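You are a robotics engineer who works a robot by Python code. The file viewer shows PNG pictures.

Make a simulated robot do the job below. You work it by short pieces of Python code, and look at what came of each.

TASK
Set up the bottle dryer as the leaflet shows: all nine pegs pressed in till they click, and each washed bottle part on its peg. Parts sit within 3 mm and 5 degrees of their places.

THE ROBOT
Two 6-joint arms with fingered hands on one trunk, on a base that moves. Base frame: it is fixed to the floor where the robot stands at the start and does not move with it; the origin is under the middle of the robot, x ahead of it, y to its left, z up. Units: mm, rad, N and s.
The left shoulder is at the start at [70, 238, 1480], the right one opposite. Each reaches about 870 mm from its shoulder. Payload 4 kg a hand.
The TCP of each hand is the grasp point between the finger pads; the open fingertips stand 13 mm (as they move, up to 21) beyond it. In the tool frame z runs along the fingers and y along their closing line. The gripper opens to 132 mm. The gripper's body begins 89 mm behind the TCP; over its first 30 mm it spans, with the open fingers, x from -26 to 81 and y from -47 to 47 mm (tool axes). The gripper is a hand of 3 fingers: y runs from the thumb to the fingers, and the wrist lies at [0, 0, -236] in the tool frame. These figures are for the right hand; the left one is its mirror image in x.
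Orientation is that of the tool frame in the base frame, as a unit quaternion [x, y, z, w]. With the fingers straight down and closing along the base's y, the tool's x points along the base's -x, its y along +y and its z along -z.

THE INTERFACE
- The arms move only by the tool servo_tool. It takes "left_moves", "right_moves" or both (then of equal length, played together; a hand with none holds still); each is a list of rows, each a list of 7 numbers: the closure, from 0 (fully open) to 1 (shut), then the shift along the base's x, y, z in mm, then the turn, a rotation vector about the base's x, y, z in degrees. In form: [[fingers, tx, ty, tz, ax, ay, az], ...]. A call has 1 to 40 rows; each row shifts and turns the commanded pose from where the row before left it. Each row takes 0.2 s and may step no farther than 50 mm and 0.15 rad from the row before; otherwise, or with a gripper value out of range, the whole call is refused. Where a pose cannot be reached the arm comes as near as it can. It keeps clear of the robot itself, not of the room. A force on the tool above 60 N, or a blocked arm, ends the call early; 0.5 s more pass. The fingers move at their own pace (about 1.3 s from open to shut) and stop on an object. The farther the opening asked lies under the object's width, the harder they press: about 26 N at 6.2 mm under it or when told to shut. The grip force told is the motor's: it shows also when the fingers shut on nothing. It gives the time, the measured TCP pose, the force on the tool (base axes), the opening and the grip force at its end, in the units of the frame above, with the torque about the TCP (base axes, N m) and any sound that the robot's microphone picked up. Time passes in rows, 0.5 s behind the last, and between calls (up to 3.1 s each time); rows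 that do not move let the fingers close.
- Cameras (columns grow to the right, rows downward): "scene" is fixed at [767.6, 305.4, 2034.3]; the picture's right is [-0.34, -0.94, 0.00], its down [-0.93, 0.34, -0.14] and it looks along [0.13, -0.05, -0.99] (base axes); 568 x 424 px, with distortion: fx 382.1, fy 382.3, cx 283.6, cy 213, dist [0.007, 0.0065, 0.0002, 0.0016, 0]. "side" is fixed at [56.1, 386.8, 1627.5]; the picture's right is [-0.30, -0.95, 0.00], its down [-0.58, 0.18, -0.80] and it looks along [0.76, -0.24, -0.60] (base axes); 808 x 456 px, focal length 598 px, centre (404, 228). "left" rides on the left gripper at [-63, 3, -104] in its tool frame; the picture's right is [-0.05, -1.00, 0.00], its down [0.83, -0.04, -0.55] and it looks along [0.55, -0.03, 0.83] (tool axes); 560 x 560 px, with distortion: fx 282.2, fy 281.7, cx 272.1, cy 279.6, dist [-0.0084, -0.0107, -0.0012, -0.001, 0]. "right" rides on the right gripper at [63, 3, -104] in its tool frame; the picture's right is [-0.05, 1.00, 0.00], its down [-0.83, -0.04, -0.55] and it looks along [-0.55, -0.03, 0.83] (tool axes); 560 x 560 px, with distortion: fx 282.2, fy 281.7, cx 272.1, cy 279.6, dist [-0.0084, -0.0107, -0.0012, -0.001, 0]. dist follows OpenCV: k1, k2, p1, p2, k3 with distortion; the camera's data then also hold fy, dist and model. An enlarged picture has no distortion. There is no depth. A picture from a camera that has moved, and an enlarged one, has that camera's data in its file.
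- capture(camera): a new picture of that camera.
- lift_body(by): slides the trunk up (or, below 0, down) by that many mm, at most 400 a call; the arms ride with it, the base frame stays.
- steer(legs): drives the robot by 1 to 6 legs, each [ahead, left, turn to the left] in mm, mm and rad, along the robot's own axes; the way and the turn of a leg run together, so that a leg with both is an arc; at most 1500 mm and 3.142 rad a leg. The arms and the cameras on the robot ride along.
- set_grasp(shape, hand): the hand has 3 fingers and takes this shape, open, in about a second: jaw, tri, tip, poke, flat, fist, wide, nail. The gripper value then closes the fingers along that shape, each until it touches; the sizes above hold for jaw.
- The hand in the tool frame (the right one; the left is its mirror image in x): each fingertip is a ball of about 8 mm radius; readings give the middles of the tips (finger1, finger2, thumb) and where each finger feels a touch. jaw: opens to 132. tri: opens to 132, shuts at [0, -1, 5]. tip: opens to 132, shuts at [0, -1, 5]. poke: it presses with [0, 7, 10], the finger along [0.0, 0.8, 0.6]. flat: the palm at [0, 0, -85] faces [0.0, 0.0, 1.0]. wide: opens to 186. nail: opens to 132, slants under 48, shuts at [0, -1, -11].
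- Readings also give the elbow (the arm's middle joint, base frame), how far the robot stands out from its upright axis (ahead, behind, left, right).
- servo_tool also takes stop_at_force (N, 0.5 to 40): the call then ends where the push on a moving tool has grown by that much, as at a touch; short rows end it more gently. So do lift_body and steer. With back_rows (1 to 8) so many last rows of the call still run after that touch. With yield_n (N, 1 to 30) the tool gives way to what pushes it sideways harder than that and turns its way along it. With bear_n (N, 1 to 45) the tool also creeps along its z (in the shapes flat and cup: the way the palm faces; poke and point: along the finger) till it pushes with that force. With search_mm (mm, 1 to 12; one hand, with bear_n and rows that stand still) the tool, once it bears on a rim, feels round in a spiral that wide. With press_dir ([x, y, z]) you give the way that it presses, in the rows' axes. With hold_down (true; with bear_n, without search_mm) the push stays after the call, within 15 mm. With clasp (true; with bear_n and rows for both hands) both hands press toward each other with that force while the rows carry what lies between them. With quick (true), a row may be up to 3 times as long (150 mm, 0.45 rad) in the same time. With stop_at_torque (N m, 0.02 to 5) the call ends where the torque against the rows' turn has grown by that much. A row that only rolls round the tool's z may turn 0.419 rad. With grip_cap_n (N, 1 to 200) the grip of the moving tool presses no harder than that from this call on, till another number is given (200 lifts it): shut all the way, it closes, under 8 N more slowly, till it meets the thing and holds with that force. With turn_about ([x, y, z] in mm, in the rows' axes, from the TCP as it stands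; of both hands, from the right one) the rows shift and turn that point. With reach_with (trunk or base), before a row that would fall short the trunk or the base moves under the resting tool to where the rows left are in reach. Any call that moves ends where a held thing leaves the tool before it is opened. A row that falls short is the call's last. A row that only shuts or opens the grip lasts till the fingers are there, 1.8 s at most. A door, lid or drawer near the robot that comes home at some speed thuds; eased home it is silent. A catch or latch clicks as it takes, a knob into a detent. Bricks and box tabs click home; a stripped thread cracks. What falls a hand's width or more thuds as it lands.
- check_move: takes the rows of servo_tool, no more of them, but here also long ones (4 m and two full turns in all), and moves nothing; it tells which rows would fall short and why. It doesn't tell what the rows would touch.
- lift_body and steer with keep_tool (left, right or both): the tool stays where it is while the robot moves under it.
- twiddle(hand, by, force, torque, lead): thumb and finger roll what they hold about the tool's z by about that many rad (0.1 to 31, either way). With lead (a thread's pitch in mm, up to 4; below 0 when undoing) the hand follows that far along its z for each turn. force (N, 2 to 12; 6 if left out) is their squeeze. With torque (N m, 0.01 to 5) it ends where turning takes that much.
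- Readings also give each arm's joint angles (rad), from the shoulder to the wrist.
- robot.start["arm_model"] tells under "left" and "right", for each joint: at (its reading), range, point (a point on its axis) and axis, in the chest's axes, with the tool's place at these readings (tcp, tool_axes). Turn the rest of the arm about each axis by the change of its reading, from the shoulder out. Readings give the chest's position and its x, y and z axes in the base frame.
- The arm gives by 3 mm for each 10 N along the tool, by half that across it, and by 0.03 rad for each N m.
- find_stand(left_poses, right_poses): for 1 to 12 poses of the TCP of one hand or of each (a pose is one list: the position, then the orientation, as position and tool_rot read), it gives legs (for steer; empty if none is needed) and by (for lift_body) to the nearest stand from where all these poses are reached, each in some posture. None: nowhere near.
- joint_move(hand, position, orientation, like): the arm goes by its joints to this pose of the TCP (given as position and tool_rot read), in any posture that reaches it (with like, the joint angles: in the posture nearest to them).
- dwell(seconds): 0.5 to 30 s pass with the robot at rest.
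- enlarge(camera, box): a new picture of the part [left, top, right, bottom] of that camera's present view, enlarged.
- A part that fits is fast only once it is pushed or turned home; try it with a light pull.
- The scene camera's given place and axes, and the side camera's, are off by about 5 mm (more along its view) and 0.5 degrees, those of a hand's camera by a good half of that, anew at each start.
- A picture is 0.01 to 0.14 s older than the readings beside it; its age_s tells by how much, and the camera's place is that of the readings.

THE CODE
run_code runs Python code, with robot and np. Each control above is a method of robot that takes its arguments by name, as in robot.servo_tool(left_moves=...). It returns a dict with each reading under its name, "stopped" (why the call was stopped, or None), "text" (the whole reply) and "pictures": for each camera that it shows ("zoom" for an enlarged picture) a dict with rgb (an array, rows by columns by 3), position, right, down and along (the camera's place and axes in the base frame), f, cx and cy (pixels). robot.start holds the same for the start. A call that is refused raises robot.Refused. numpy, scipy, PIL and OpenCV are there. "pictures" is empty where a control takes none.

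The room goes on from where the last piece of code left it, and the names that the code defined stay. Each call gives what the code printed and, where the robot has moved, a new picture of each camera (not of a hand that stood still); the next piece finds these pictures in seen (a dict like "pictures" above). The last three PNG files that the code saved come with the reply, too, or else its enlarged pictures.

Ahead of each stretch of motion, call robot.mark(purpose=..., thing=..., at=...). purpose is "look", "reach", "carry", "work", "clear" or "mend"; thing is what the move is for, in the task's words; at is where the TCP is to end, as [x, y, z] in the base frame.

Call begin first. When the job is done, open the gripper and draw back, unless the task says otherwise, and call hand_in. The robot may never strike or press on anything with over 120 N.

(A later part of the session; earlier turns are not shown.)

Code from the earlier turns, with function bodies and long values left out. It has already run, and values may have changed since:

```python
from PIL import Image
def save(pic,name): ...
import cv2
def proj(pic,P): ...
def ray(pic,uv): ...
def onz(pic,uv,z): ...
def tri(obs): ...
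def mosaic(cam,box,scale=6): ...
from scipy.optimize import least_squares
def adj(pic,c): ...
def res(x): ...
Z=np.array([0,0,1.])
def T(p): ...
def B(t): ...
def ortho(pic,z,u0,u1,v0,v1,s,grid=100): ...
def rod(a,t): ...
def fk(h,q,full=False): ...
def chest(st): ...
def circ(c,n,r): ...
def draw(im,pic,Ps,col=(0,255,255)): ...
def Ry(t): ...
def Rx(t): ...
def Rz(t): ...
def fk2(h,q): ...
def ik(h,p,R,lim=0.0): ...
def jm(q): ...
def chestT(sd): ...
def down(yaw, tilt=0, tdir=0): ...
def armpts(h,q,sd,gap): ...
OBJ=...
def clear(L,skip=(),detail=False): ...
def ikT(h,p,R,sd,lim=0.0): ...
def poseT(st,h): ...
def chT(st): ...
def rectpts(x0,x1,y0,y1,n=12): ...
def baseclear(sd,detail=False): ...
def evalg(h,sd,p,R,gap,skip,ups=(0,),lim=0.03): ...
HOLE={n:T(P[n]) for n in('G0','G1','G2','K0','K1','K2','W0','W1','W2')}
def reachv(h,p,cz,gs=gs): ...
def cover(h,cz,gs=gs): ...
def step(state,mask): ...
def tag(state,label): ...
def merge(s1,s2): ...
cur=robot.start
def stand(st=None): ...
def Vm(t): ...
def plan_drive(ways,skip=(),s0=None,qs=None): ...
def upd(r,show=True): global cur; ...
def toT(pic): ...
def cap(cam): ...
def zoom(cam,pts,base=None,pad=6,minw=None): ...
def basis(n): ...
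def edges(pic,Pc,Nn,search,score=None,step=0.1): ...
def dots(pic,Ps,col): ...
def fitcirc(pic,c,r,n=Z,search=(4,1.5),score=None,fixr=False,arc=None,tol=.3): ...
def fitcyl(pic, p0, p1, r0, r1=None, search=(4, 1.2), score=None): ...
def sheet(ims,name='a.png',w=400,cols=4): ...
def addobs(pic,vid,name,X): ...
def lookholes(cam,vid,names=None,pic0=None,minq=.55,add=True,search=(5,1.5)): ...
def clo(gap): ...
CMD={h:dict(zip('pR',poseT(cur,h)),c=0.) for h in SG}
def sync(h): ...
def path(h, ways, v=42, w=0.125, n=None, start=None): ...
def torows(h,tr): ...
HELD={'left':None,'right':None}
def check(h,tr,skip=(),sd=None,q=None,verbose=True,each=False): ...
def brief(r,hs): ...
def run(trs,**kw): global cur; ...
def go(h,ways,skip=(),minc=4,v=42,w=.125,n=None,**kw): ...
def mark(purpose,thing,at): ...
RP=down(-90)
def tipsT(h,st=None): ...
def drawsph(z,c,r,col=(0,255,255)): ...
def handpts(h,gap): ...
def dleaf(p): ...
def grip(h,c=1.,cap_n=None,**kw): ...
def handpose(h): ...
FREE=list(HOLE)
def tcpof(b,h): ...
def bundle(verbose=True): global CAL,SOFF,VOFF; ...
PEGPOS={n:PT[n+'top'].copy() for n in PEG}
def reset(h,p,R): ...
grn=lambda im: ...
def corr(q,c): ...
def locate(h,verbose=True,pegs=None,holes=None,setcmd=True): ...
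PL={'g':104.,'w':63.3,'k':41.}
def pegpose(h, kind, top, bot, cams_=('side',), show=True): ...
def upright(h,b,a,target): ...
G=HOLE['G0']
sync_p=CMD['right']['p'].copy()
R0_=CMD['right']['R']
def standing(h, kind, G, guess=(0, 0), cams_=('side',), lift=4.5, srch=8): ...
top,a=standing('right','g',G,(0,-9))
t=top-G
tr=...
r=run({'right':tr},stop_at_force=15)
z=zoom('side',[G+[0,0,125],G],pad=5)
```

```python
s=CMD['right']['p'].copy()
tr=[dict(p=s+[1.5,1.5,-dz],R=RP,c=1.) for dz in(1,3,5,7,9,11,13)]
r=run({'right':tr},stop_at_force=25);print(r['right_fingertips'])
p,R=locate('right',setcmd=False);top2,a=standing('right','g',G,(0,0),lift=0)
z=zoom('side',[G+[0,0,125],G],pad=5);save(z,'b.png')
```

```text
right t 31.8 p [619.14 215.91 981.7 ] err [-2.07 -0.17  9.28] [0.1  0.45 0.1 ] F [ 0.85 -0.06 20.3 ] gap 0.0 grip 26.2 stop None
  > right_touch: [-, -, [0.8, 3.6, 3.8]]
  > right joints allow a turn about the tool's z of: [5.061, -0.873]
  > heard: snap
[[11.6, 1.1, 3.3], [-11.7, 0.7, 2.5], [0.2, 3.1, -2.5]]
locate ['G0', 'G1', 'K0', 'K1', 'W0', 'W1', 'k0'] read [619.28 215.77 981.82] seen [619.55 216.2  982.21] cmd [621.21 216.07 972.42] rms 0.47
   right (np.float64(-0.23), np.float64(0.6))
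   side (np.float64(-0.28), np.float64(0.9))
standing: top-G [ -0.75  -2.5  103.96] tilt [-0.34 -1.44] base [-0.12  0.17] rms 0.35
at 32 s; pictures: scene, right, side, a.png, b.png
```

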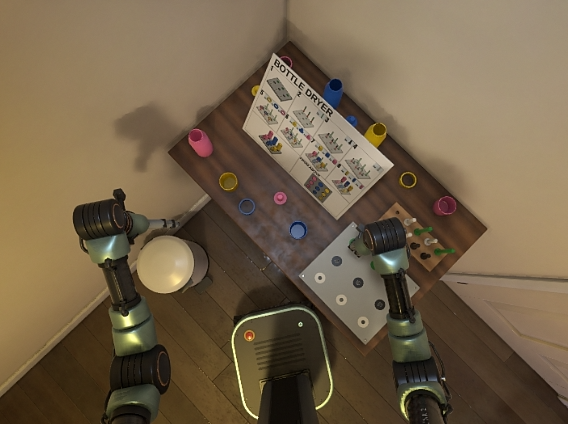

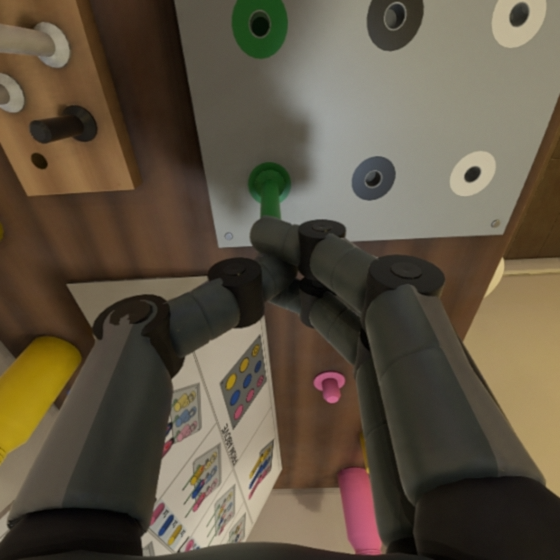

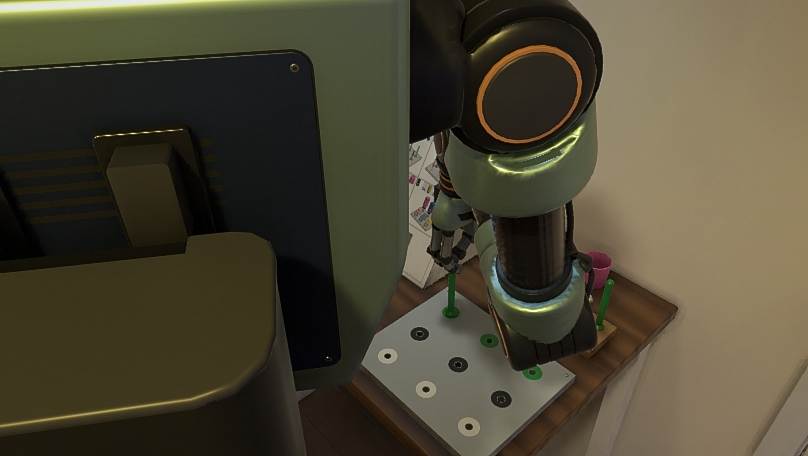

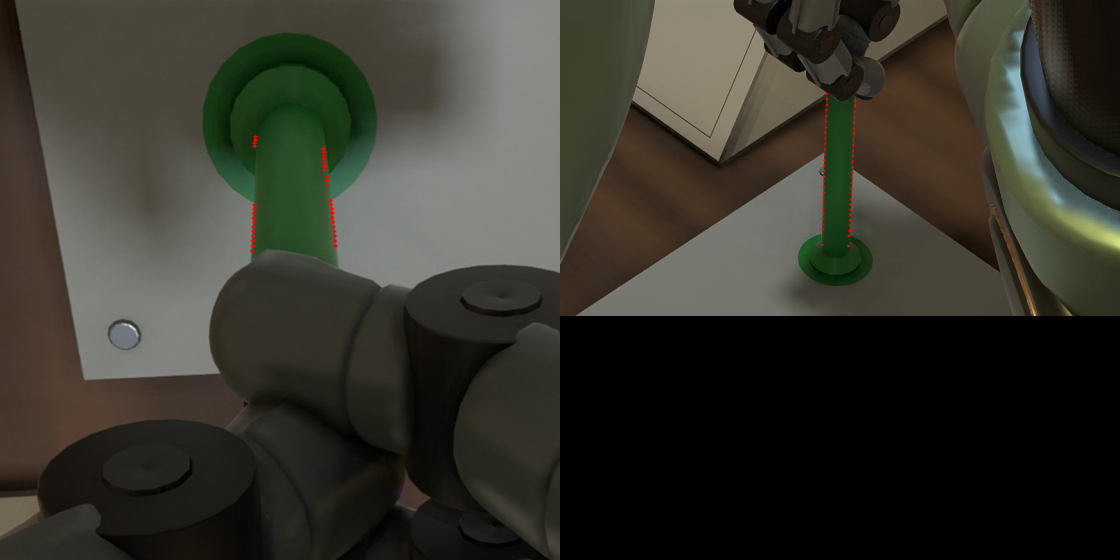

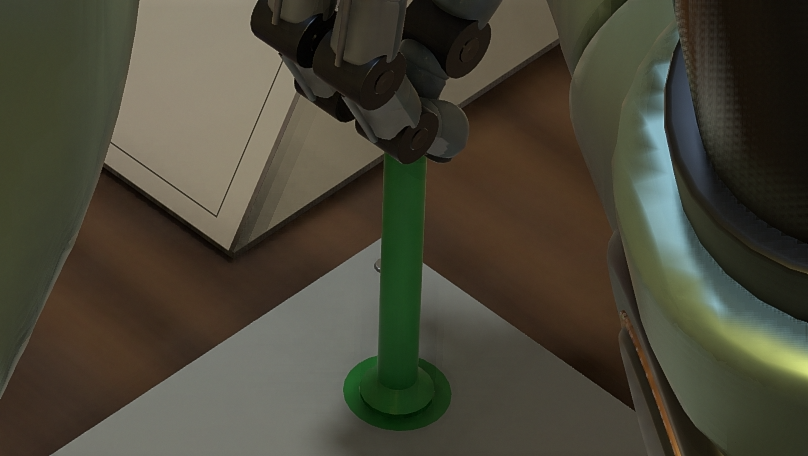

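```python
def seated(hole,kind):
    G=HOLE[hole];OBJ[hole]=(G[0],G[1],6,G[2]+PL[kind]);PEGPOS[hole]=G+[0,0,PL[kind]]
    if hole in FREE: FREE.remove(hole)
seated('G0','g');HELD['right']=None
GZ={'g':80.,'k':32.,'w':48.}   # TCP height over the flange's underside
YO=4.5
def reachpeg(n,zc=1003):
    kind=n[0];g=PEGPOS[n];zb=g[2]-PL[kind];tgt=np.array([g[0],g[1]+YO,zb+GZ[kind]]);p0=CMD['right']['p']
    mark('reach',{'g':'green','k':'black','w':'white'}[kind]+' peg',tgt)
    d=(tgt-p0)*[1,1,0]
    tr=path('right',[(p0+[0,0,18],RP,None),(np.r_[(p0+.12*d)[:2],zc],RP,clo(20)),(np.r_[(p0+.88*d)[:2],zc],RP,clo(28)),(tgt+[0,0,28],RP,clo(28)),(tgt,RP,clo(26))],v=36)
    c,j=check('right',tr[3:],skip=(n,));assert c>2 and j>0
    run({'right':tr});return tgt
def pinch(n,tgt,cap_n=4):
    p,R=locate('right');g=PEGPOS[n]
    r=run({'right':[dict(p=tgt,R=RP,c=clo(x_)) for x_ in(18,11,6,3,2,2)]},grip_cap_n=cap_n);print(r['right_fingertips'])
    p,R=locate('right',pegs=[k for k in PEGPOS if k!=n])
    return pegpose('right',n[0],g,g-[0,0,PL[n[0]]])
tgt=reachpeg('g1')
z=zoom('side',[G+[0,0,110],G],pad=5);save(z,'b.png');print(fitcirc(z,G+[0,0,1],10.95)[0]-G)
b,a=pinch('g1',tgt)
```

```text
right 6 rows; clearance (12.5, 'w1', 19, 5) joint margin (0.29, 'j5', 0) max dq 0.29 q end [ 0.17  0.68  0.    1.23  0.67 -1.47 -2.35]
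right t 34.1 p [728.87 384.13 947.3 ] err [-0.26 -0.39 -1.46] [-0.09  0.14  0.1 ] F [ 0.01 -0.22 -0.7 ] gap 25.0 grip 0.0 stop None
  > right joints allow a turn about the tool's z of: [5.236, -0.524]
[-0.58  0.58  1.  ]
locate ['G1', 'g1'] read [729.18 383.36 946.58] seen [729.09 383.4  947.43] cmd [729.13 384.52 948.76] rms 0.31
right t 36.3 p [728.35 386.35 948.5 ] err [-0.78  1.83 -0.26] [-0.09  0.14  0.1 ] F [-1.21  0.01  0.  ] gap 5.3 grip 3.2 stop None
  > right_touch: [[5.9, 7.4, 5.0], [-4.8, 6.2, 4.1], [0.1, -1.9, 3.9]]
  > right joints allow a turn about the tool's z of: [5.236, -0.524]
[[11.8, 10.8, 5.0], [-11.2, 8.4, 4.3], [-0.3, -10.1, 4.0]]
locate ['G1', 'k1'] read [727.92 387.67 949.56] seen [729.11 386.   949.8 ] cmd [729.13 384.52 948.76] rms 0.68
peg bot [728.91 381.57 869.32] top [728.61 381.47 973.32] tilt [-0.16 -0.06] q [np.float64(0.82), np.float64(0.78), np.float64(0.64), np.float64(1.0)] rms 0.43
at 36 s; pictures: scene, right, side, b.png, a.png
```

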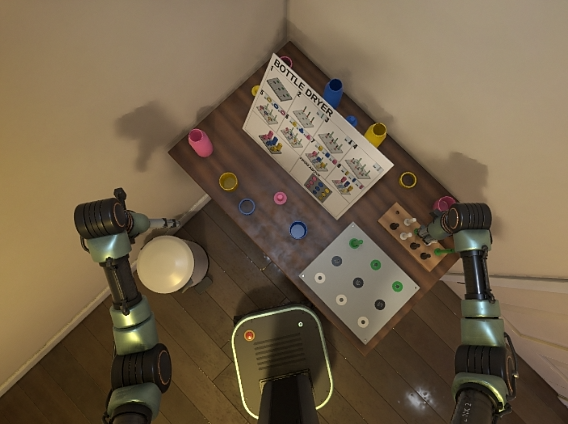

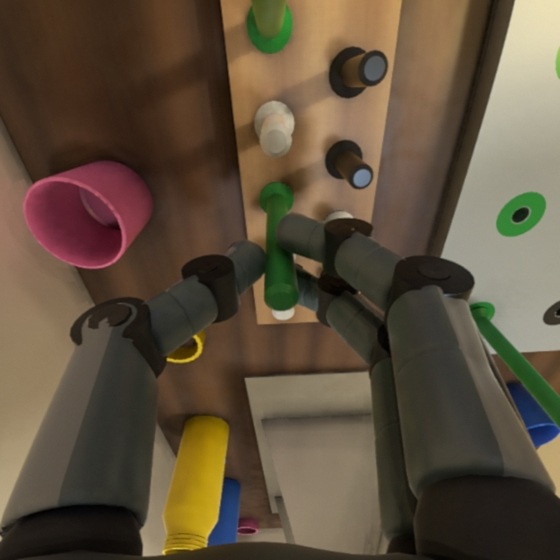

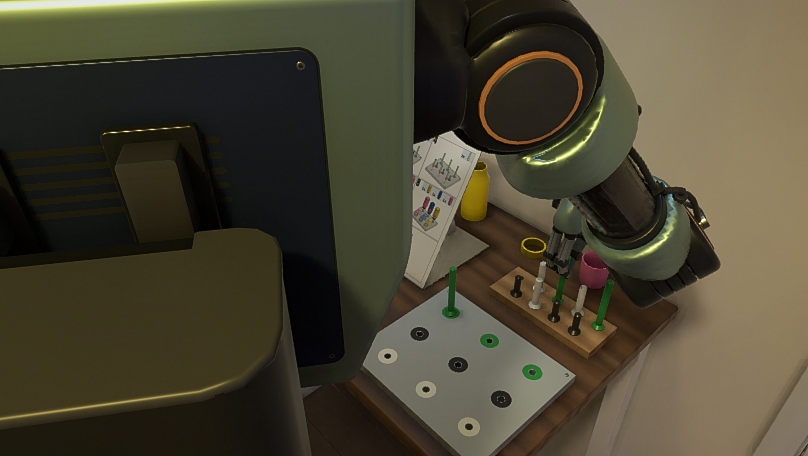

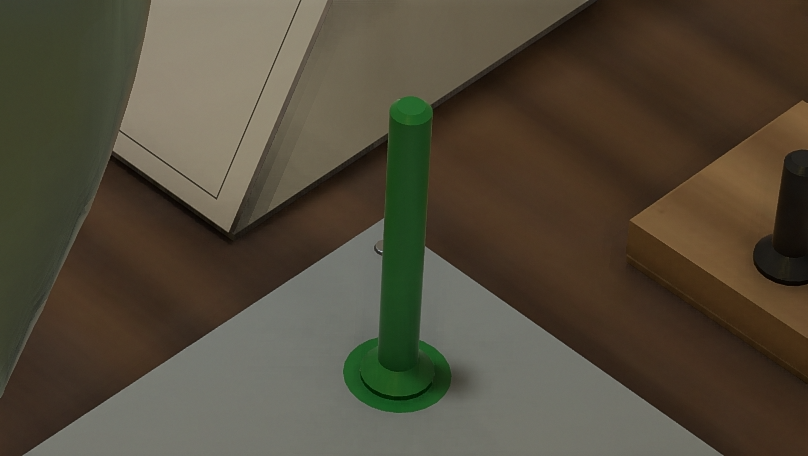

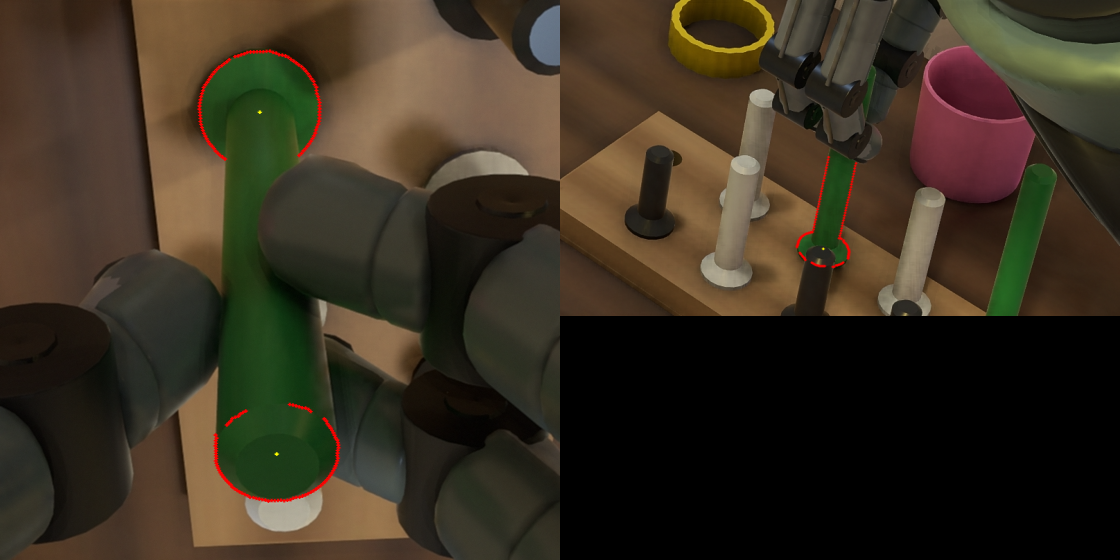

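```python
def carrypeg(n,hole,b,a,zc,via=None):
    h='right';kind=n[0];G=HOLE[hole];p0=CMD[h]['p'].copy();R0=CMD[h]['R']
    OBJ.pop(n,None);PEGPOS.pop(n,None)
    bt=(b-p0)@R0;at=a@R0
    HELD[h]=np.array([np.r_[bt+at*s,6] for s in(-4,20)]+[np.r_[bt+at*2,9]])
    p1,R1=upright(h,b,a,G+[0,0,17]);mark('carry',{'g':'green','k':'black','w':'white'}[kind]+' peg',p1-[0,0,17])
    d=(p1-p0)*[1,1,0];L=np.linalg.norm(d)
    mid=[(np.r_[(p0+d*8/L)[:2],zc],R0,None),(np.r_[(p1-d*min(.4,35/L))[:2],zc],R1,None)] if via is None else [(v_,R1,None) for v_ in via]
    tr=path(h,[(p0+[0,0,14],R0,None)]+mid+[(p1+[0,0,14],R1,None),(p1,R1,None)],v=32)
    c,j=check(h,tr[2:]);assert c>1 and j>0
    run({h:tr});p,R=locate(h)
    b=p+R@bt;a=R@at
    b,a=pegpose(h,kind,b+a*PL[kind],b);print('off',b-G);return b,a
def insertpeg(kind,hole,b,a):
    h='right';G=HOLE[hole];p1,R1=upright(h,b,a,G+[0,0,13]);c=CMD[h]['c']
    mark('work',{'g':'green','k':'black','w':'white'}[kind]+' peg',p1-[0,0,9])
    r=run({h:[dict(p=p1-[0,0,dz],R=R1,c=c) for dz in(0,1,4,7,9)]},stop_at_force=4)
    p,R=locate(h);b,a=pegpose(h,kind,G+[0,0,4.5+PL[kind]],G+[0,0,4.5]);print('off',b-G);return b,a
b,a=carrypeg('g1','G1',b,a,1030)
if np.linalg.norm((b-HOLE['G1'])[:2])<4: b,a=insertpeg('g','G1',b,a)
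```

```text
right 9 rows; clearance (7.9, 'table', 43, 8) joint margin (0.31, 'j5', 5) max dq 0.22 q end [-0.17  0.55  0.    1.86  0.55 -1.63 -1.99]
right t 38.9 p [710.73 221.62 967.9 ] err [ 0.62 -0.16  1.52] [ 0.12 -0.24 -0.02] F [-0.44 -0.24 -0.5 ] gap 4.4 grip 4.2 stop None
  > right_touch: [[6.2, 6.8, 4.8], [-5.2, 5.2, 4.2], [-0.2, -1.7, 4.3]]
  > right joints allow a turn about the tool's z of: [4.887, -0.873]
locate ['G1', 'G2', 'K1', 'K2', 'W1', 'W2', 'k0', 'k1', 'k2', 'w0', 'w1'] read [709.66 221.62 965.87] seen [710.09 221.56 967.06] cmd [710.11 221.78 966.38] rms 0.5
peg bot [710.41 220.98 886.44] top [709.69 215.86 990.31] tilt [-0.4  -2.82] q [np.float64(0.72), np.float64(0.67), np.float64(0.61), np.float64(0.9)] rms 0.77
off [ 0.74  3.71 17.53]
right t 40.3 p [708.28 221.32 954.8 ] err [-1.63 -0.49  1.4 ] [ 0.26  0.32 -0.19] F [-0.48 -0.33  4.4 ] gap 4.5 grip 4.3 stop None
  > right_touch: [[6.4, 6.6, 4.6], [-4.1, 6.5, 3.9], [-0.3, -0.9, 4.1]]
  > right joints allow a turn about the tool's z of: [4.887, -0.873]
locate ['G1', 'G2', 'K1', 'K2', 'W1', 'W2', 'k0', 'k1', 'w1'] read [709.6  221.75 954.47] seen [709.67 221.75 955.49] cmd [709.91 221.81 953.4 ] rms 0.46
peg bot [709.99 217.2  876.27] top [709.12 216.55 980.27] tilt [-0.48 -0.35] q [np.float64(0.57), np.float64(0.59), np.float64(0.53), np.float64(0.92)] rms 0.89
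off [ 0.31 -0.07  7.37]
at 40 s; pictures: scene, right, side, a.png
```

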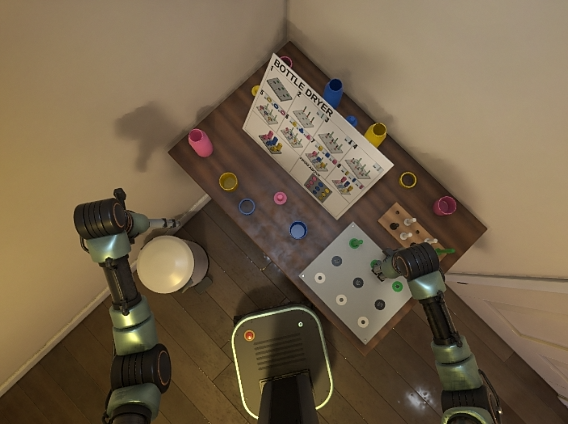

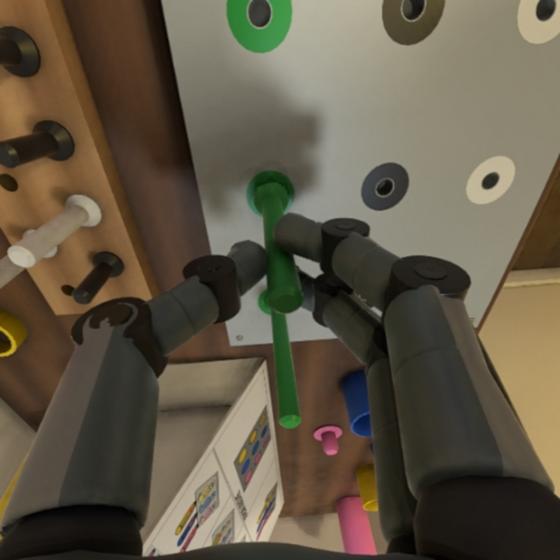

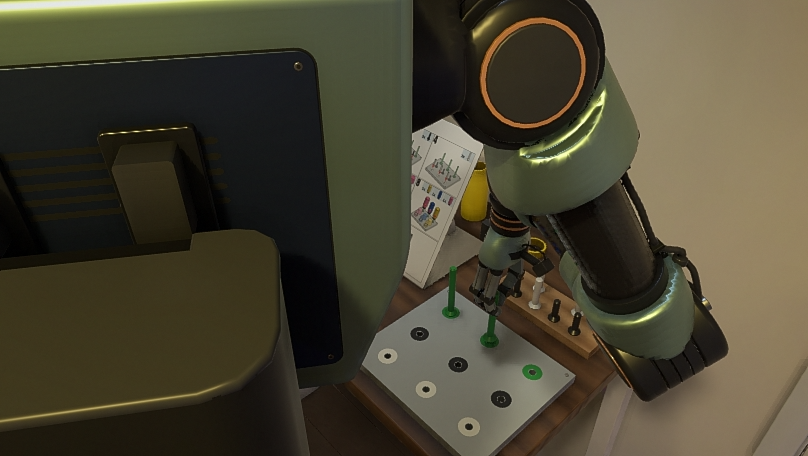

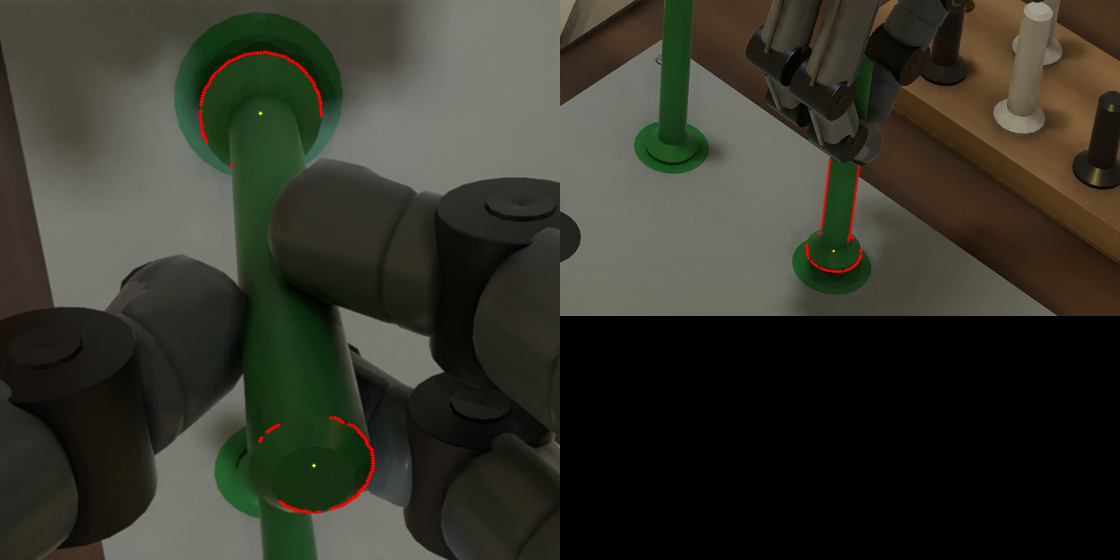

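```python
ims=[]
for n in('G0','g2'):
    t=PEGPOS[n]
    for c in('side','right','scene'):
        z=zoom(c,[t],pad=10)
        if z is None: continue
        f=fitcirc(z,t,4,search=(3,1))
        if f:
            o=z['position'];d=f[0]-o;s=((t-o)[:2]@d[:2])/(d[:2]@d[:2]);print(n,c,(o+s*d)-t,round(f[1],2),round(f[2],2))
        ims.append(z['ov'])
sheet(ims,'a.png',w=500,cols=3)
tp=np.array(cur['right_fingertips'])@CMD['right']['R'].T+CMD['right']['p']
z=zoom('side',tp,pad=10)
for t in tp: drawsph(z,t,8)
Image.fromarray(cv2.resize(z['ov'][80:380,200:600],None,fx=3,fy=3,interpolation=cv2.INTER_CUBIC)).save('b.png')
```

```text
G0 side [-0.71 -0.63  0.16] 4.0 0.88
G0 right [ 0.04 -1.08  0.73] 4.05 0.92
G0 scene [ 0.32 -0.17 -6.07] 5.91 0.9
g2 side [0.42 0.18 0.87] 2.89 0.57
g2 scene [ 0.1  -0.08 -1.13] 5.98 0.97
at 40 s; pictures: a.png, b.png
```

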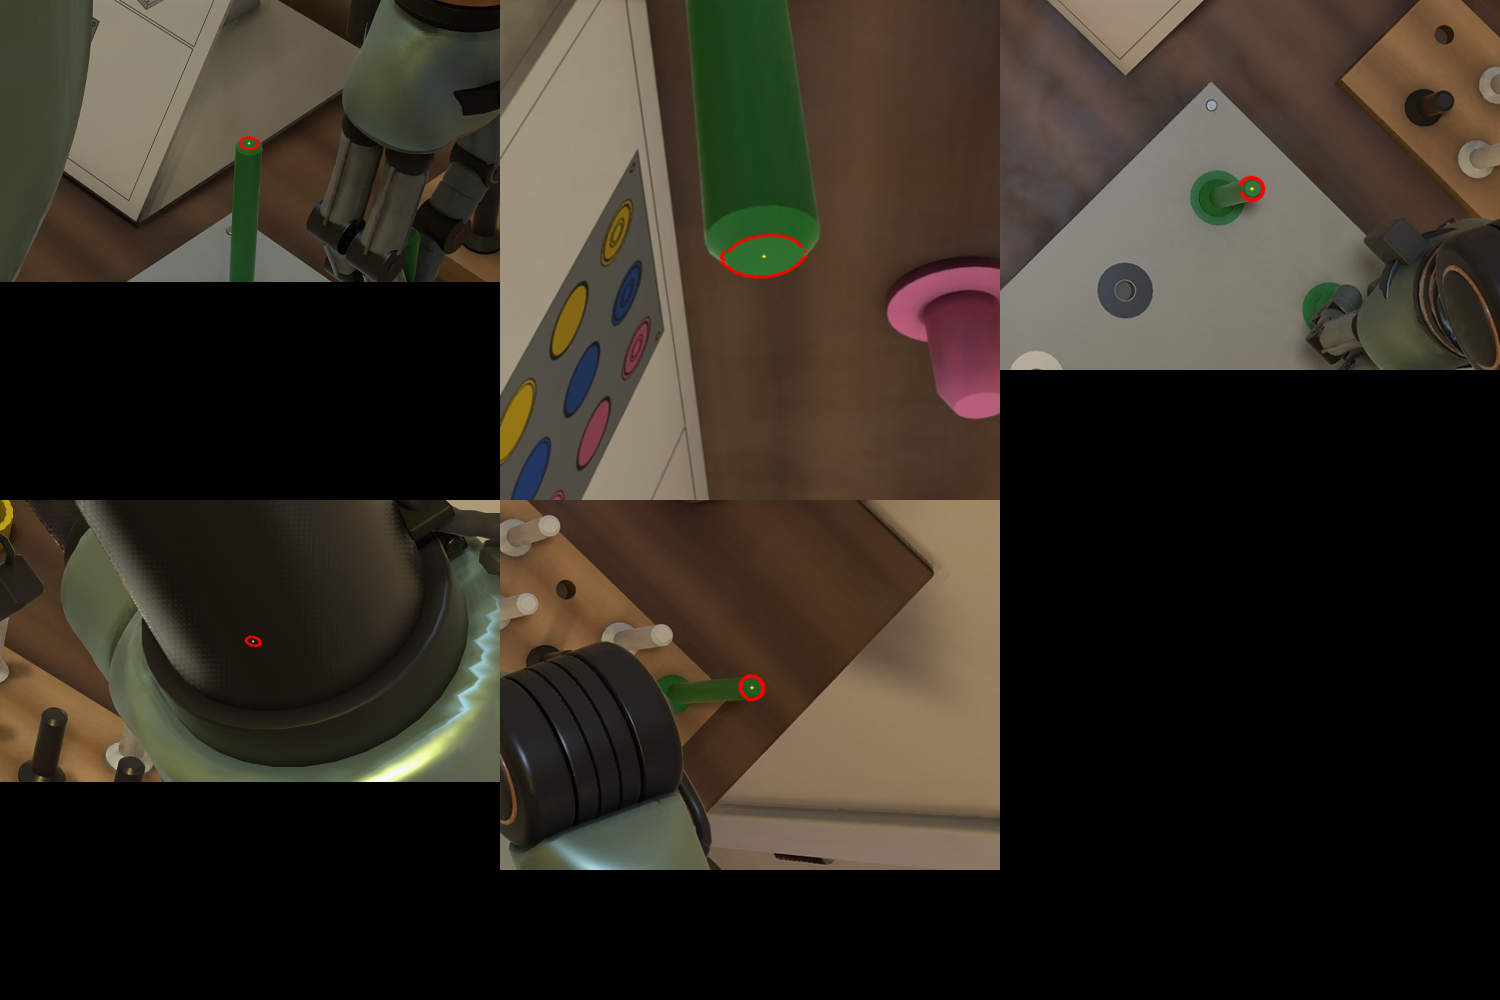

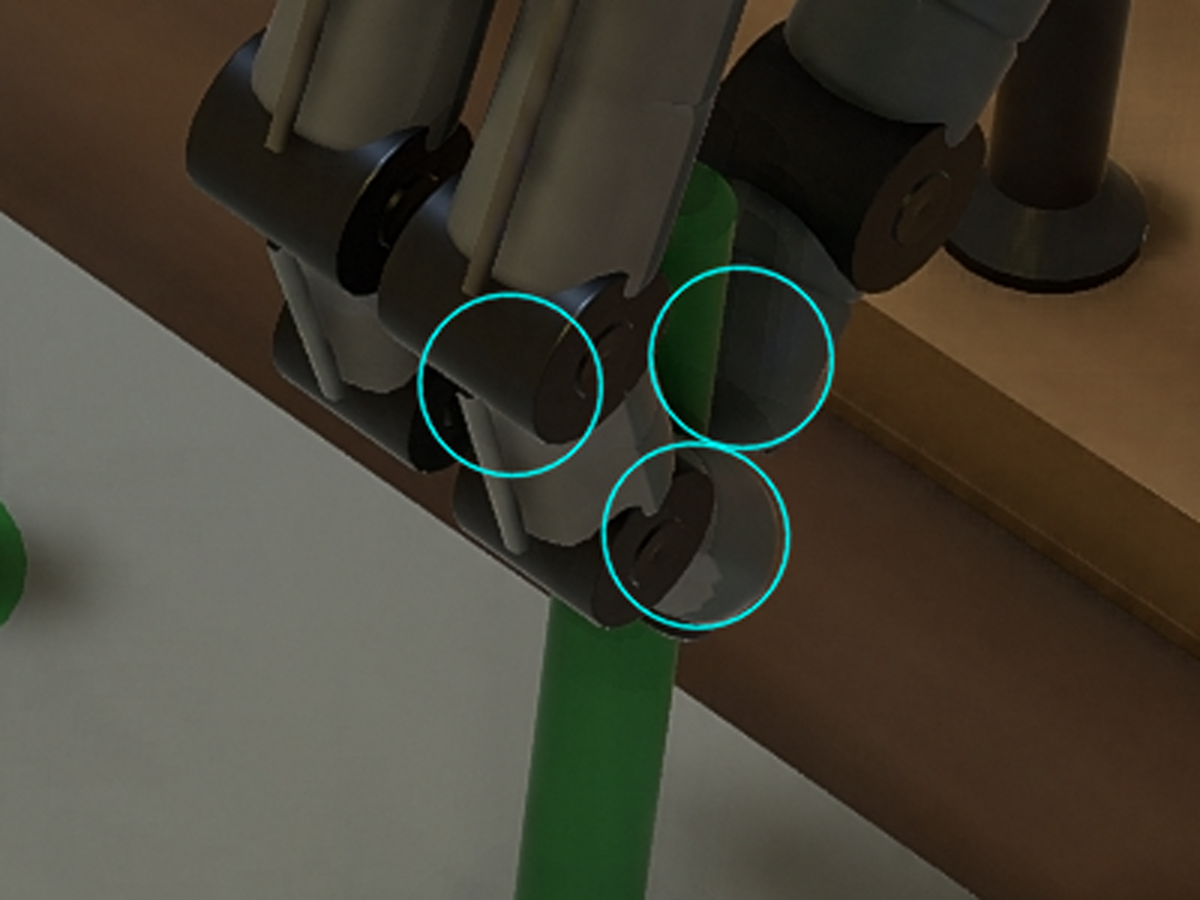

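```python
def overpeg(kind,hole):
    h='right';G=HOLE[hole];L=PL[kind];s=dict(CMD[h]);HELD[h]=None
    mark('work',{'g':'green','k':'black','w':'white'}[kind]+' peg',G+[0,-1,L+9])
    tr=[dict(s,c=clo(9)),dict(s,c=clo(18)),dict(s,c=clo(28),p=s['p']+[0,-1,2])]
    tr+=path(h,[(G+[0,0,L+12],RP,clo(28)),(G+[0,-1,L+25],RP,clo(24))],start=tr[-1],v=25)
    tr+=[dict(tr[-1],c=1.)]
    r=run({h:tr},grip_cap_n=200);locate(h)
    return standing(h,kind,G,lift=7)
top,a=overpeg('g','G1')
z=zoom('side',[HOLE['G1']+[0,0,125],HOLE['G1']],pad=5);save(z,'b.png')
```

```text
right t 44.2 p [710.69 217.46 995.5 ] err [ 1.01  1.19 -2.41] [-0.25 -0.06 -0.13] F [0.8  0.29 0.6 ] gap 0.1 grip 26.2 stop None
  > right joints allow a turn about the tool's z of: [4.887, -1.047]
locate ['G1', 'G2', 'K1', 'K2', 'W1', 'W2', 'k0', 'k1', 'k2', 'w0', 'w1'] read [710.34 217.22 995.54] seen [710.36 216.7  996.64] cmd [709.68 216.26 997.91] rms 0.49
   right (np.float64(-0.13), np.float64(0.48))
   side (np.float64(-0.31), np.float64(0.95))
standing: top-G [  0.58   0.41 111.  ] tilt [0.29 0.2 ] base [0.01 0.01] rms 0.03
at 44 s; pictures: scene, right, side, a.png, b.png
```

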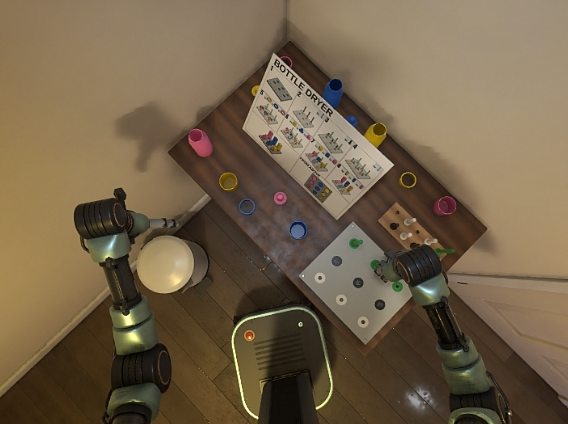

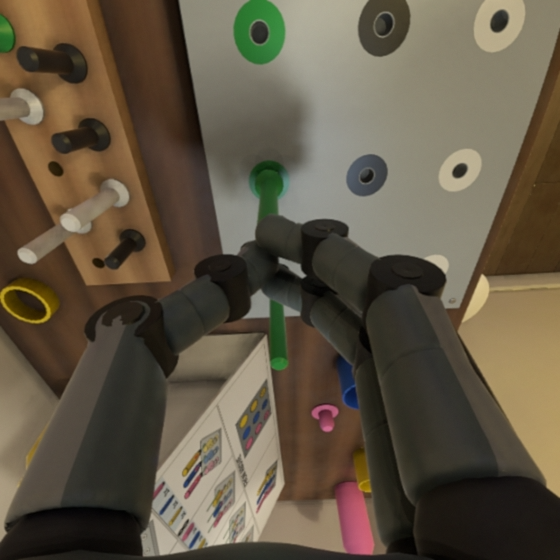

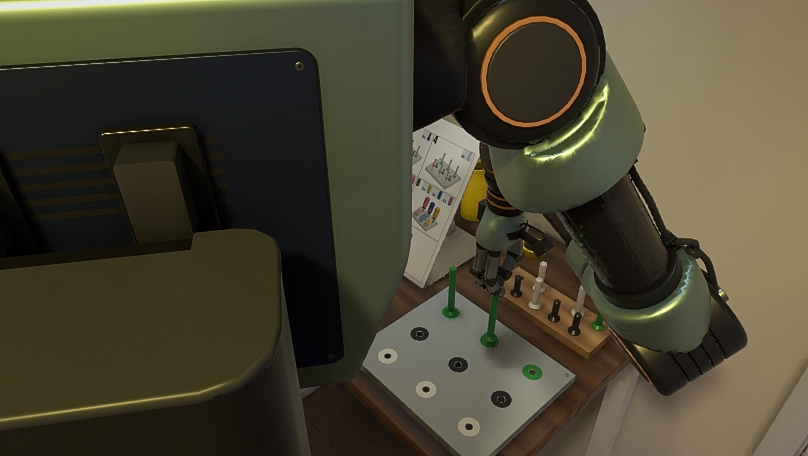

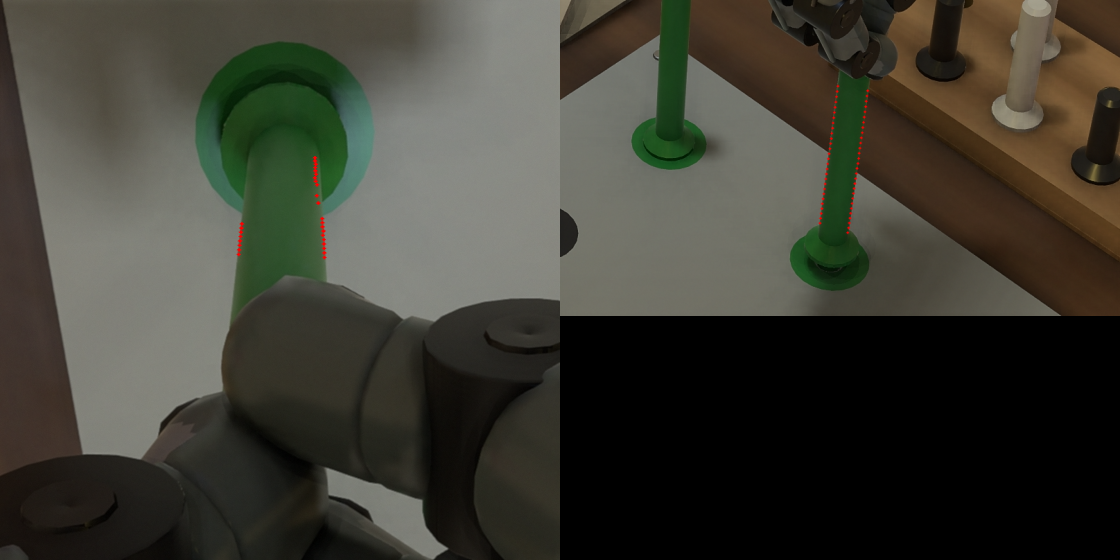

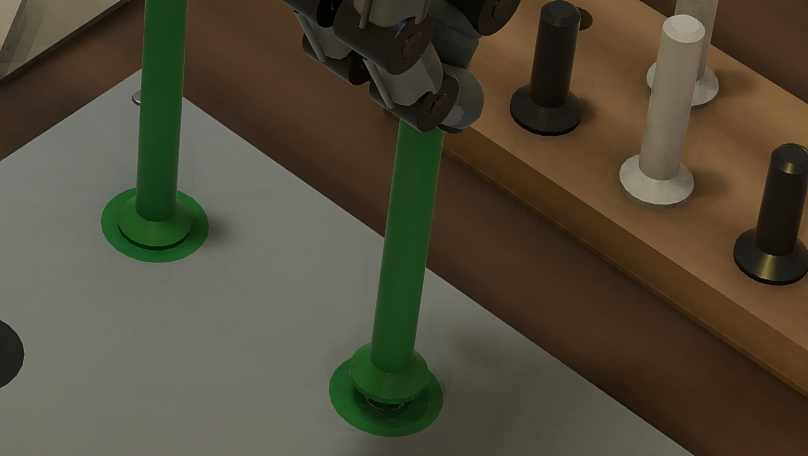

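```python
def presspeg(kind,hole,top):
    h='right';G=HOLE[hole];L=PL[kind];t=(top-G)[:2]
    pts_=[[t[0],t[1]-1.5,L+21],[t[0],t[1]-1.5,L+17],[t[0],t[1]-1.5,L+14]]
    if np.linalg.norm(t)>3: pts_+=[[t[0]*k,t[1]*k-1.5,L+13] for k in(.6,.25)]
    pts_+=[[0,-1.2,L+dz] for dz in(11,8,5,2,0,-1)]
    r=run({h:[dict(p=G+q_,R=RP,c=1.) for q_ in pts_]},stop_at_force=34)
    ok='snap' in r['text'] or 'click' in r['text']
    p,R=locate(h,setcmd=False);print('TCP over seated top',(p-G)[2]-L,r['right_fingertips'])
    if r['stopped']: reset(h,p-[0,0,.4*(np.array(r['right_ft_force'])[2])],RP)
    if ok: seated(hole,kind)
    return ok
ok=presspeg('g','G1',top)
if ok:
    tgt=reachpeg('g2');b,a=pinch('g2',tgt)
```

```text
right t 46.7 p [705.99 217.31 982.4 ] err [-3.68  1.24 10.49] [ 0.16  0.2  -0.13] F [ 1.26  2.5  25.3 ] gap 0.1 grip 26.1 stop None
  > right_touch: [-, -, [2.6, 3.4, 3.8]]
  > right joints allow a turn about the tool's z of: [4.887, -1.047]
  > heard: snap
locate ['G1', 'G2', 'K1', 'K2', 'W0', 'W1', 'W2', 'k0', 'k1', 'k2', 'w0', 'w1'] read [706.05 216.86 982.71] seen [707.41 216.35 982.47] cmd [709.68 216.06 971.91] rms 0.67
TCP over seated top 9.55952335638949 [[11.8, -0.7, 3.1], [-11.5, 0.5, 2.5], [-0.4, 2.8, -1.8]]
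right 6 rows; clearance (20.4, 'w2', 19, 5) joint margin (0.53, 'j5', 0) max dq 0.36 q end [-0.11  0.9   0.    1.34  0.94 -1.32 -2.32]
right t 49.5 p [812.4  384.31 946.6 ] err [-0.74 -0.61 -2.13] [ 0.14  0.09 -0.38] F [-0.45  0.21  0.  ] gap 26.9 grip 0.0 stop None
  > right joints allow a turn about the tool's z of: [5.236, -0.698]
locate ['G2', 'g2', 'w0', 'w1'] read [814.52 384.84 947.27] seen [812.74 384.65 947.53] cmd [813.14 384.92 948.73] rms 0.64
right t 52.2 p [813.61 384.3  948.3 ] err [ 0.47 -0.61 -0.43] [0.  0.  0.1] F [ 0.06 -0.36 -0.2 ] gap 6.3 grip 3.8 stop None
  > right_touch: [[6.0, 6.1, 4.7], [-5.0, 5.7, 4.2], [0.5, -2.2, 3.1]]
  > right joints allow a turn about the tool's z of: [5.236, -0.698]
[[11.9, 9.6, 4.5], [-12.1, 8.9, 3.9], [0.6, -10.1, 2.4]]
locate ['G2', 'K0', 'w0', 'w1'] read [814.13 383.51 947.23] seen [813.29 383.61 948.01] cmd [813.14 384.92 948.73] rms 0.43
peg bot [813.51 380.81 870.29] top [813.75 379.23 974.28] tilt [ 0.13 -0.87] q [np.float64(0.78), np.float64(0.82), np.float64(0.78), np.float64(0.97)] rms 0.44
at 52 s; pictures: scene, right, side, a.png
```

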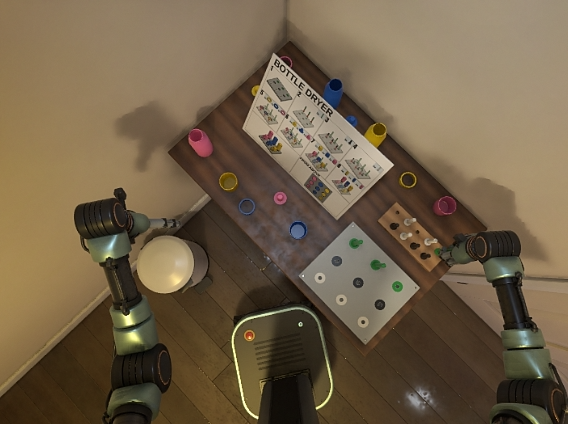

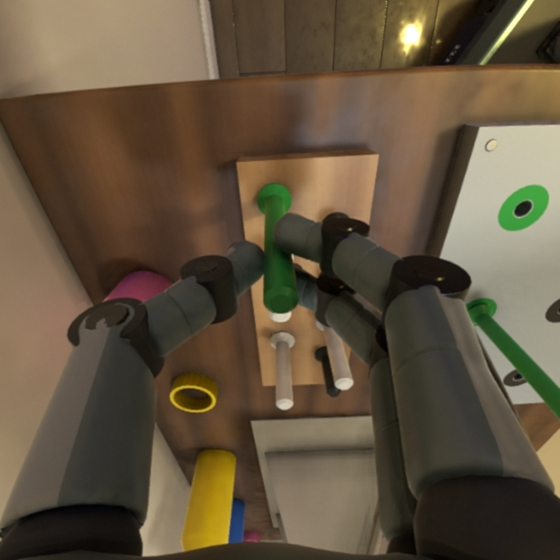

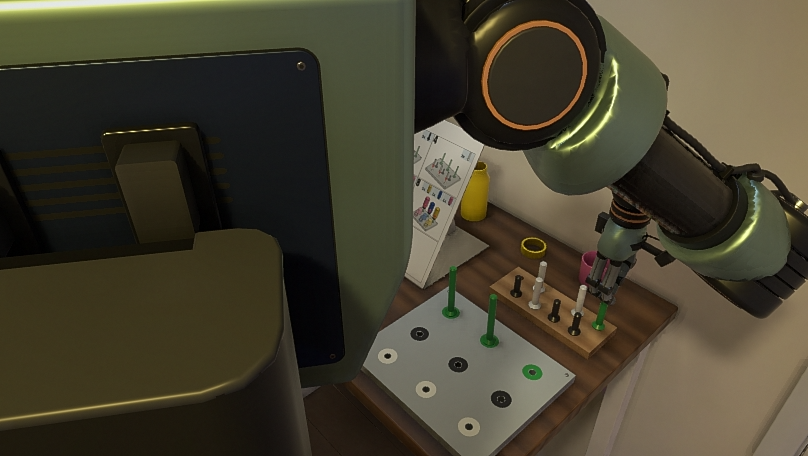

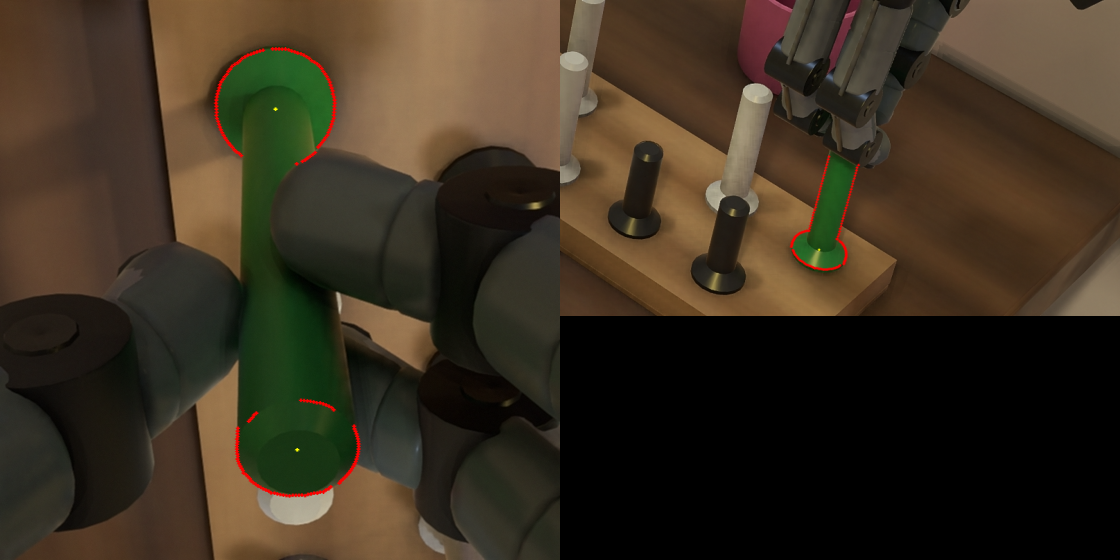

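```python
b,a=carrypeg('g2','G2',b,a,1008)
if np.linalg.norm((b-HOLE['G2'])[:2])<6: b,a=insertpeg('g','G2',b,a)
```

```text
right 8 rows; clearance (7.9, 'table', 43, 7) joint margin (0.5, 'j3', 5) max dq 0.22 q end [-0.51  0.95  0.    1.96  0.84 -1.31 -1.82]
right t 54.7 p [799.04 222.13 963.3 ] err [-0.17  0.73 -0.29] [-0.37 -0.25  0.07] F [-0.3  -0.41  0.1 ] gap 4.6 grip 3.7 stop None
  > right_touch: [[5.5, 5.7, 3.9], [-5.2, 4.9, 5.7], [0.4, -2.5, 4.5]]
  > right joints allow a turn about the tool's z of: [4.712, -1.047]
locate ['G2', 'K0', 'K2', 'W2', 'k1', 'k2', 'w2'] read [797.85 221.87 964.59] seen [798.58 221.83 964.02] cmd [799.21 221.4  963.59] rms 0.54
peg bot [800.91 219.67 885.69] top [798.26 217.76 989.64] tilt [-1.46 -1.05] q [np.float64(0.67), np.float64(0.8), np.float64(0.75), np.float64(0.87)] rms 0.55
off [ 1.3   2.25 16.77]
right t 56.0 p [799.98 222.25 952.4 ] err [0.71 1.23 1.17] [ 0.51 -0.01 -0.14] F [0.88 0.48 3.4 ] gap 4.6 grip 3.5 stop None
  > right_touch: [[5.2, 6.5, 4.0], [-6.3, 5.6, 5.5], [-1.1, -1.9, 4.2]]
  > right joints allow a turn about the tool's z of: [4.712, -1.047]
locate ['G2', 'K0', 'K2', 'W2', 'k1', 'k2', 'w2'] read [799.15 222.25 952.48] seen [799.74 221.34 953.54] cmd [799.27 221.02 951.23] rms 0.66
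peg bot [799.82 217.51 877.41] top [799.49 217.36 981.41] tilt [-0.18 -0.08] q [np.float64(0.6), np.float64(0.61), np.float64(0.6), np.float64(0.83)] rms 1.15
off [0.21 0.09 8.48]
at 56 s; pictures: scene, right, side, a.png
```

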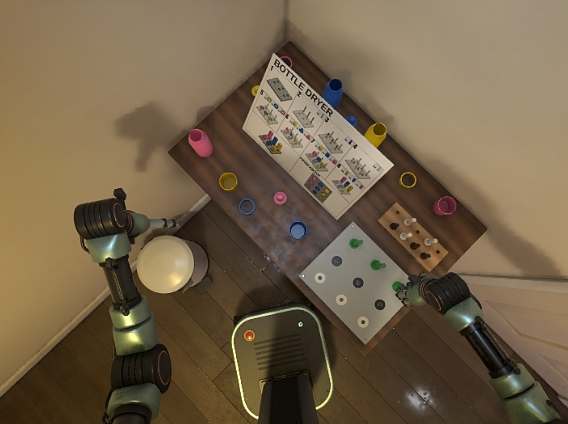

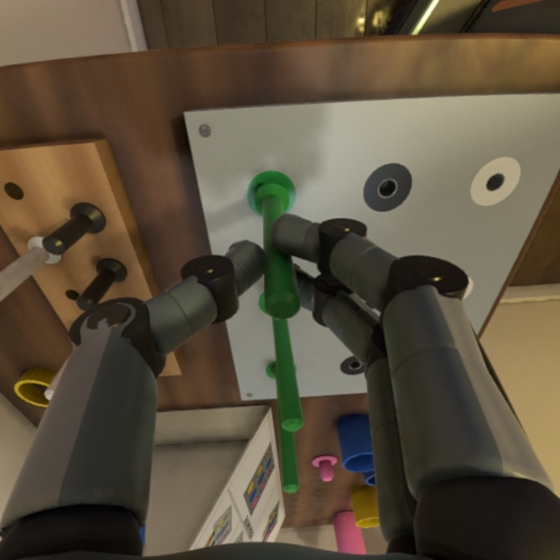

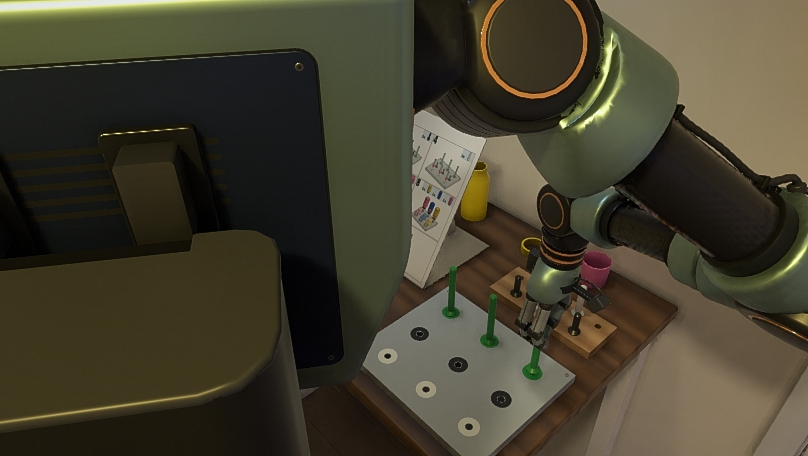

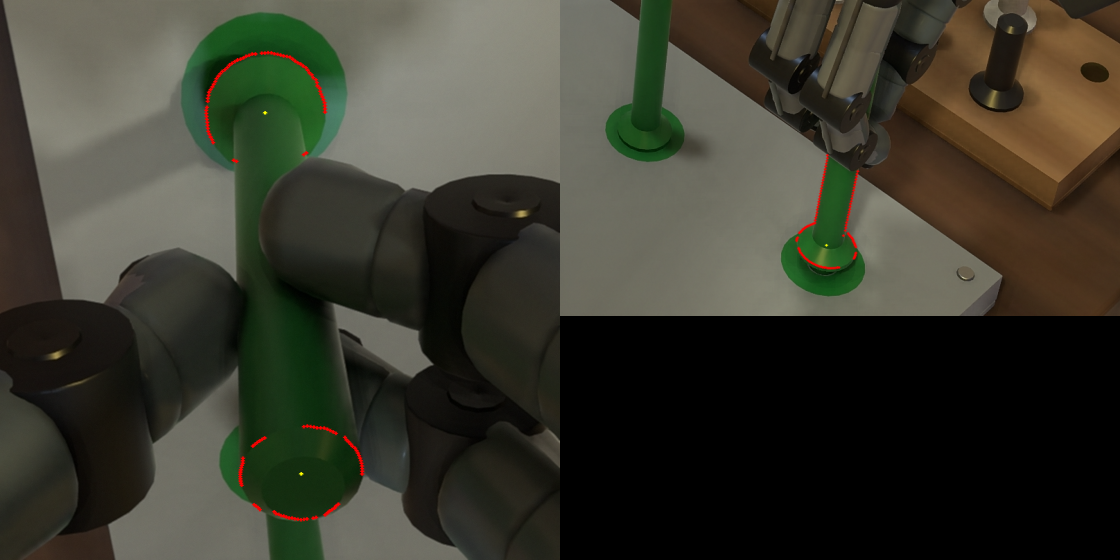

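```python
G=HOLE['G2'];z=zoom('side',[G+[0,0,10],G],pad=5)
draw(z['ov'],z,circ(G,Z,5.5));c=proj(z,G)[0].astype(int)
Image.fromarray(cv2.resize(np.hstack([(255*(z[k][c[1]-90:c[1]+60,c[0]-75:c[0]+75]/255)**.6).astype(np.uint8) for k in('rgb','ov')]),None,fx=4,fy=4,interpolation=cv2.INTER_CUBIC)).save('a.png')
```

```text
at 56 s; pictures: a.png
```

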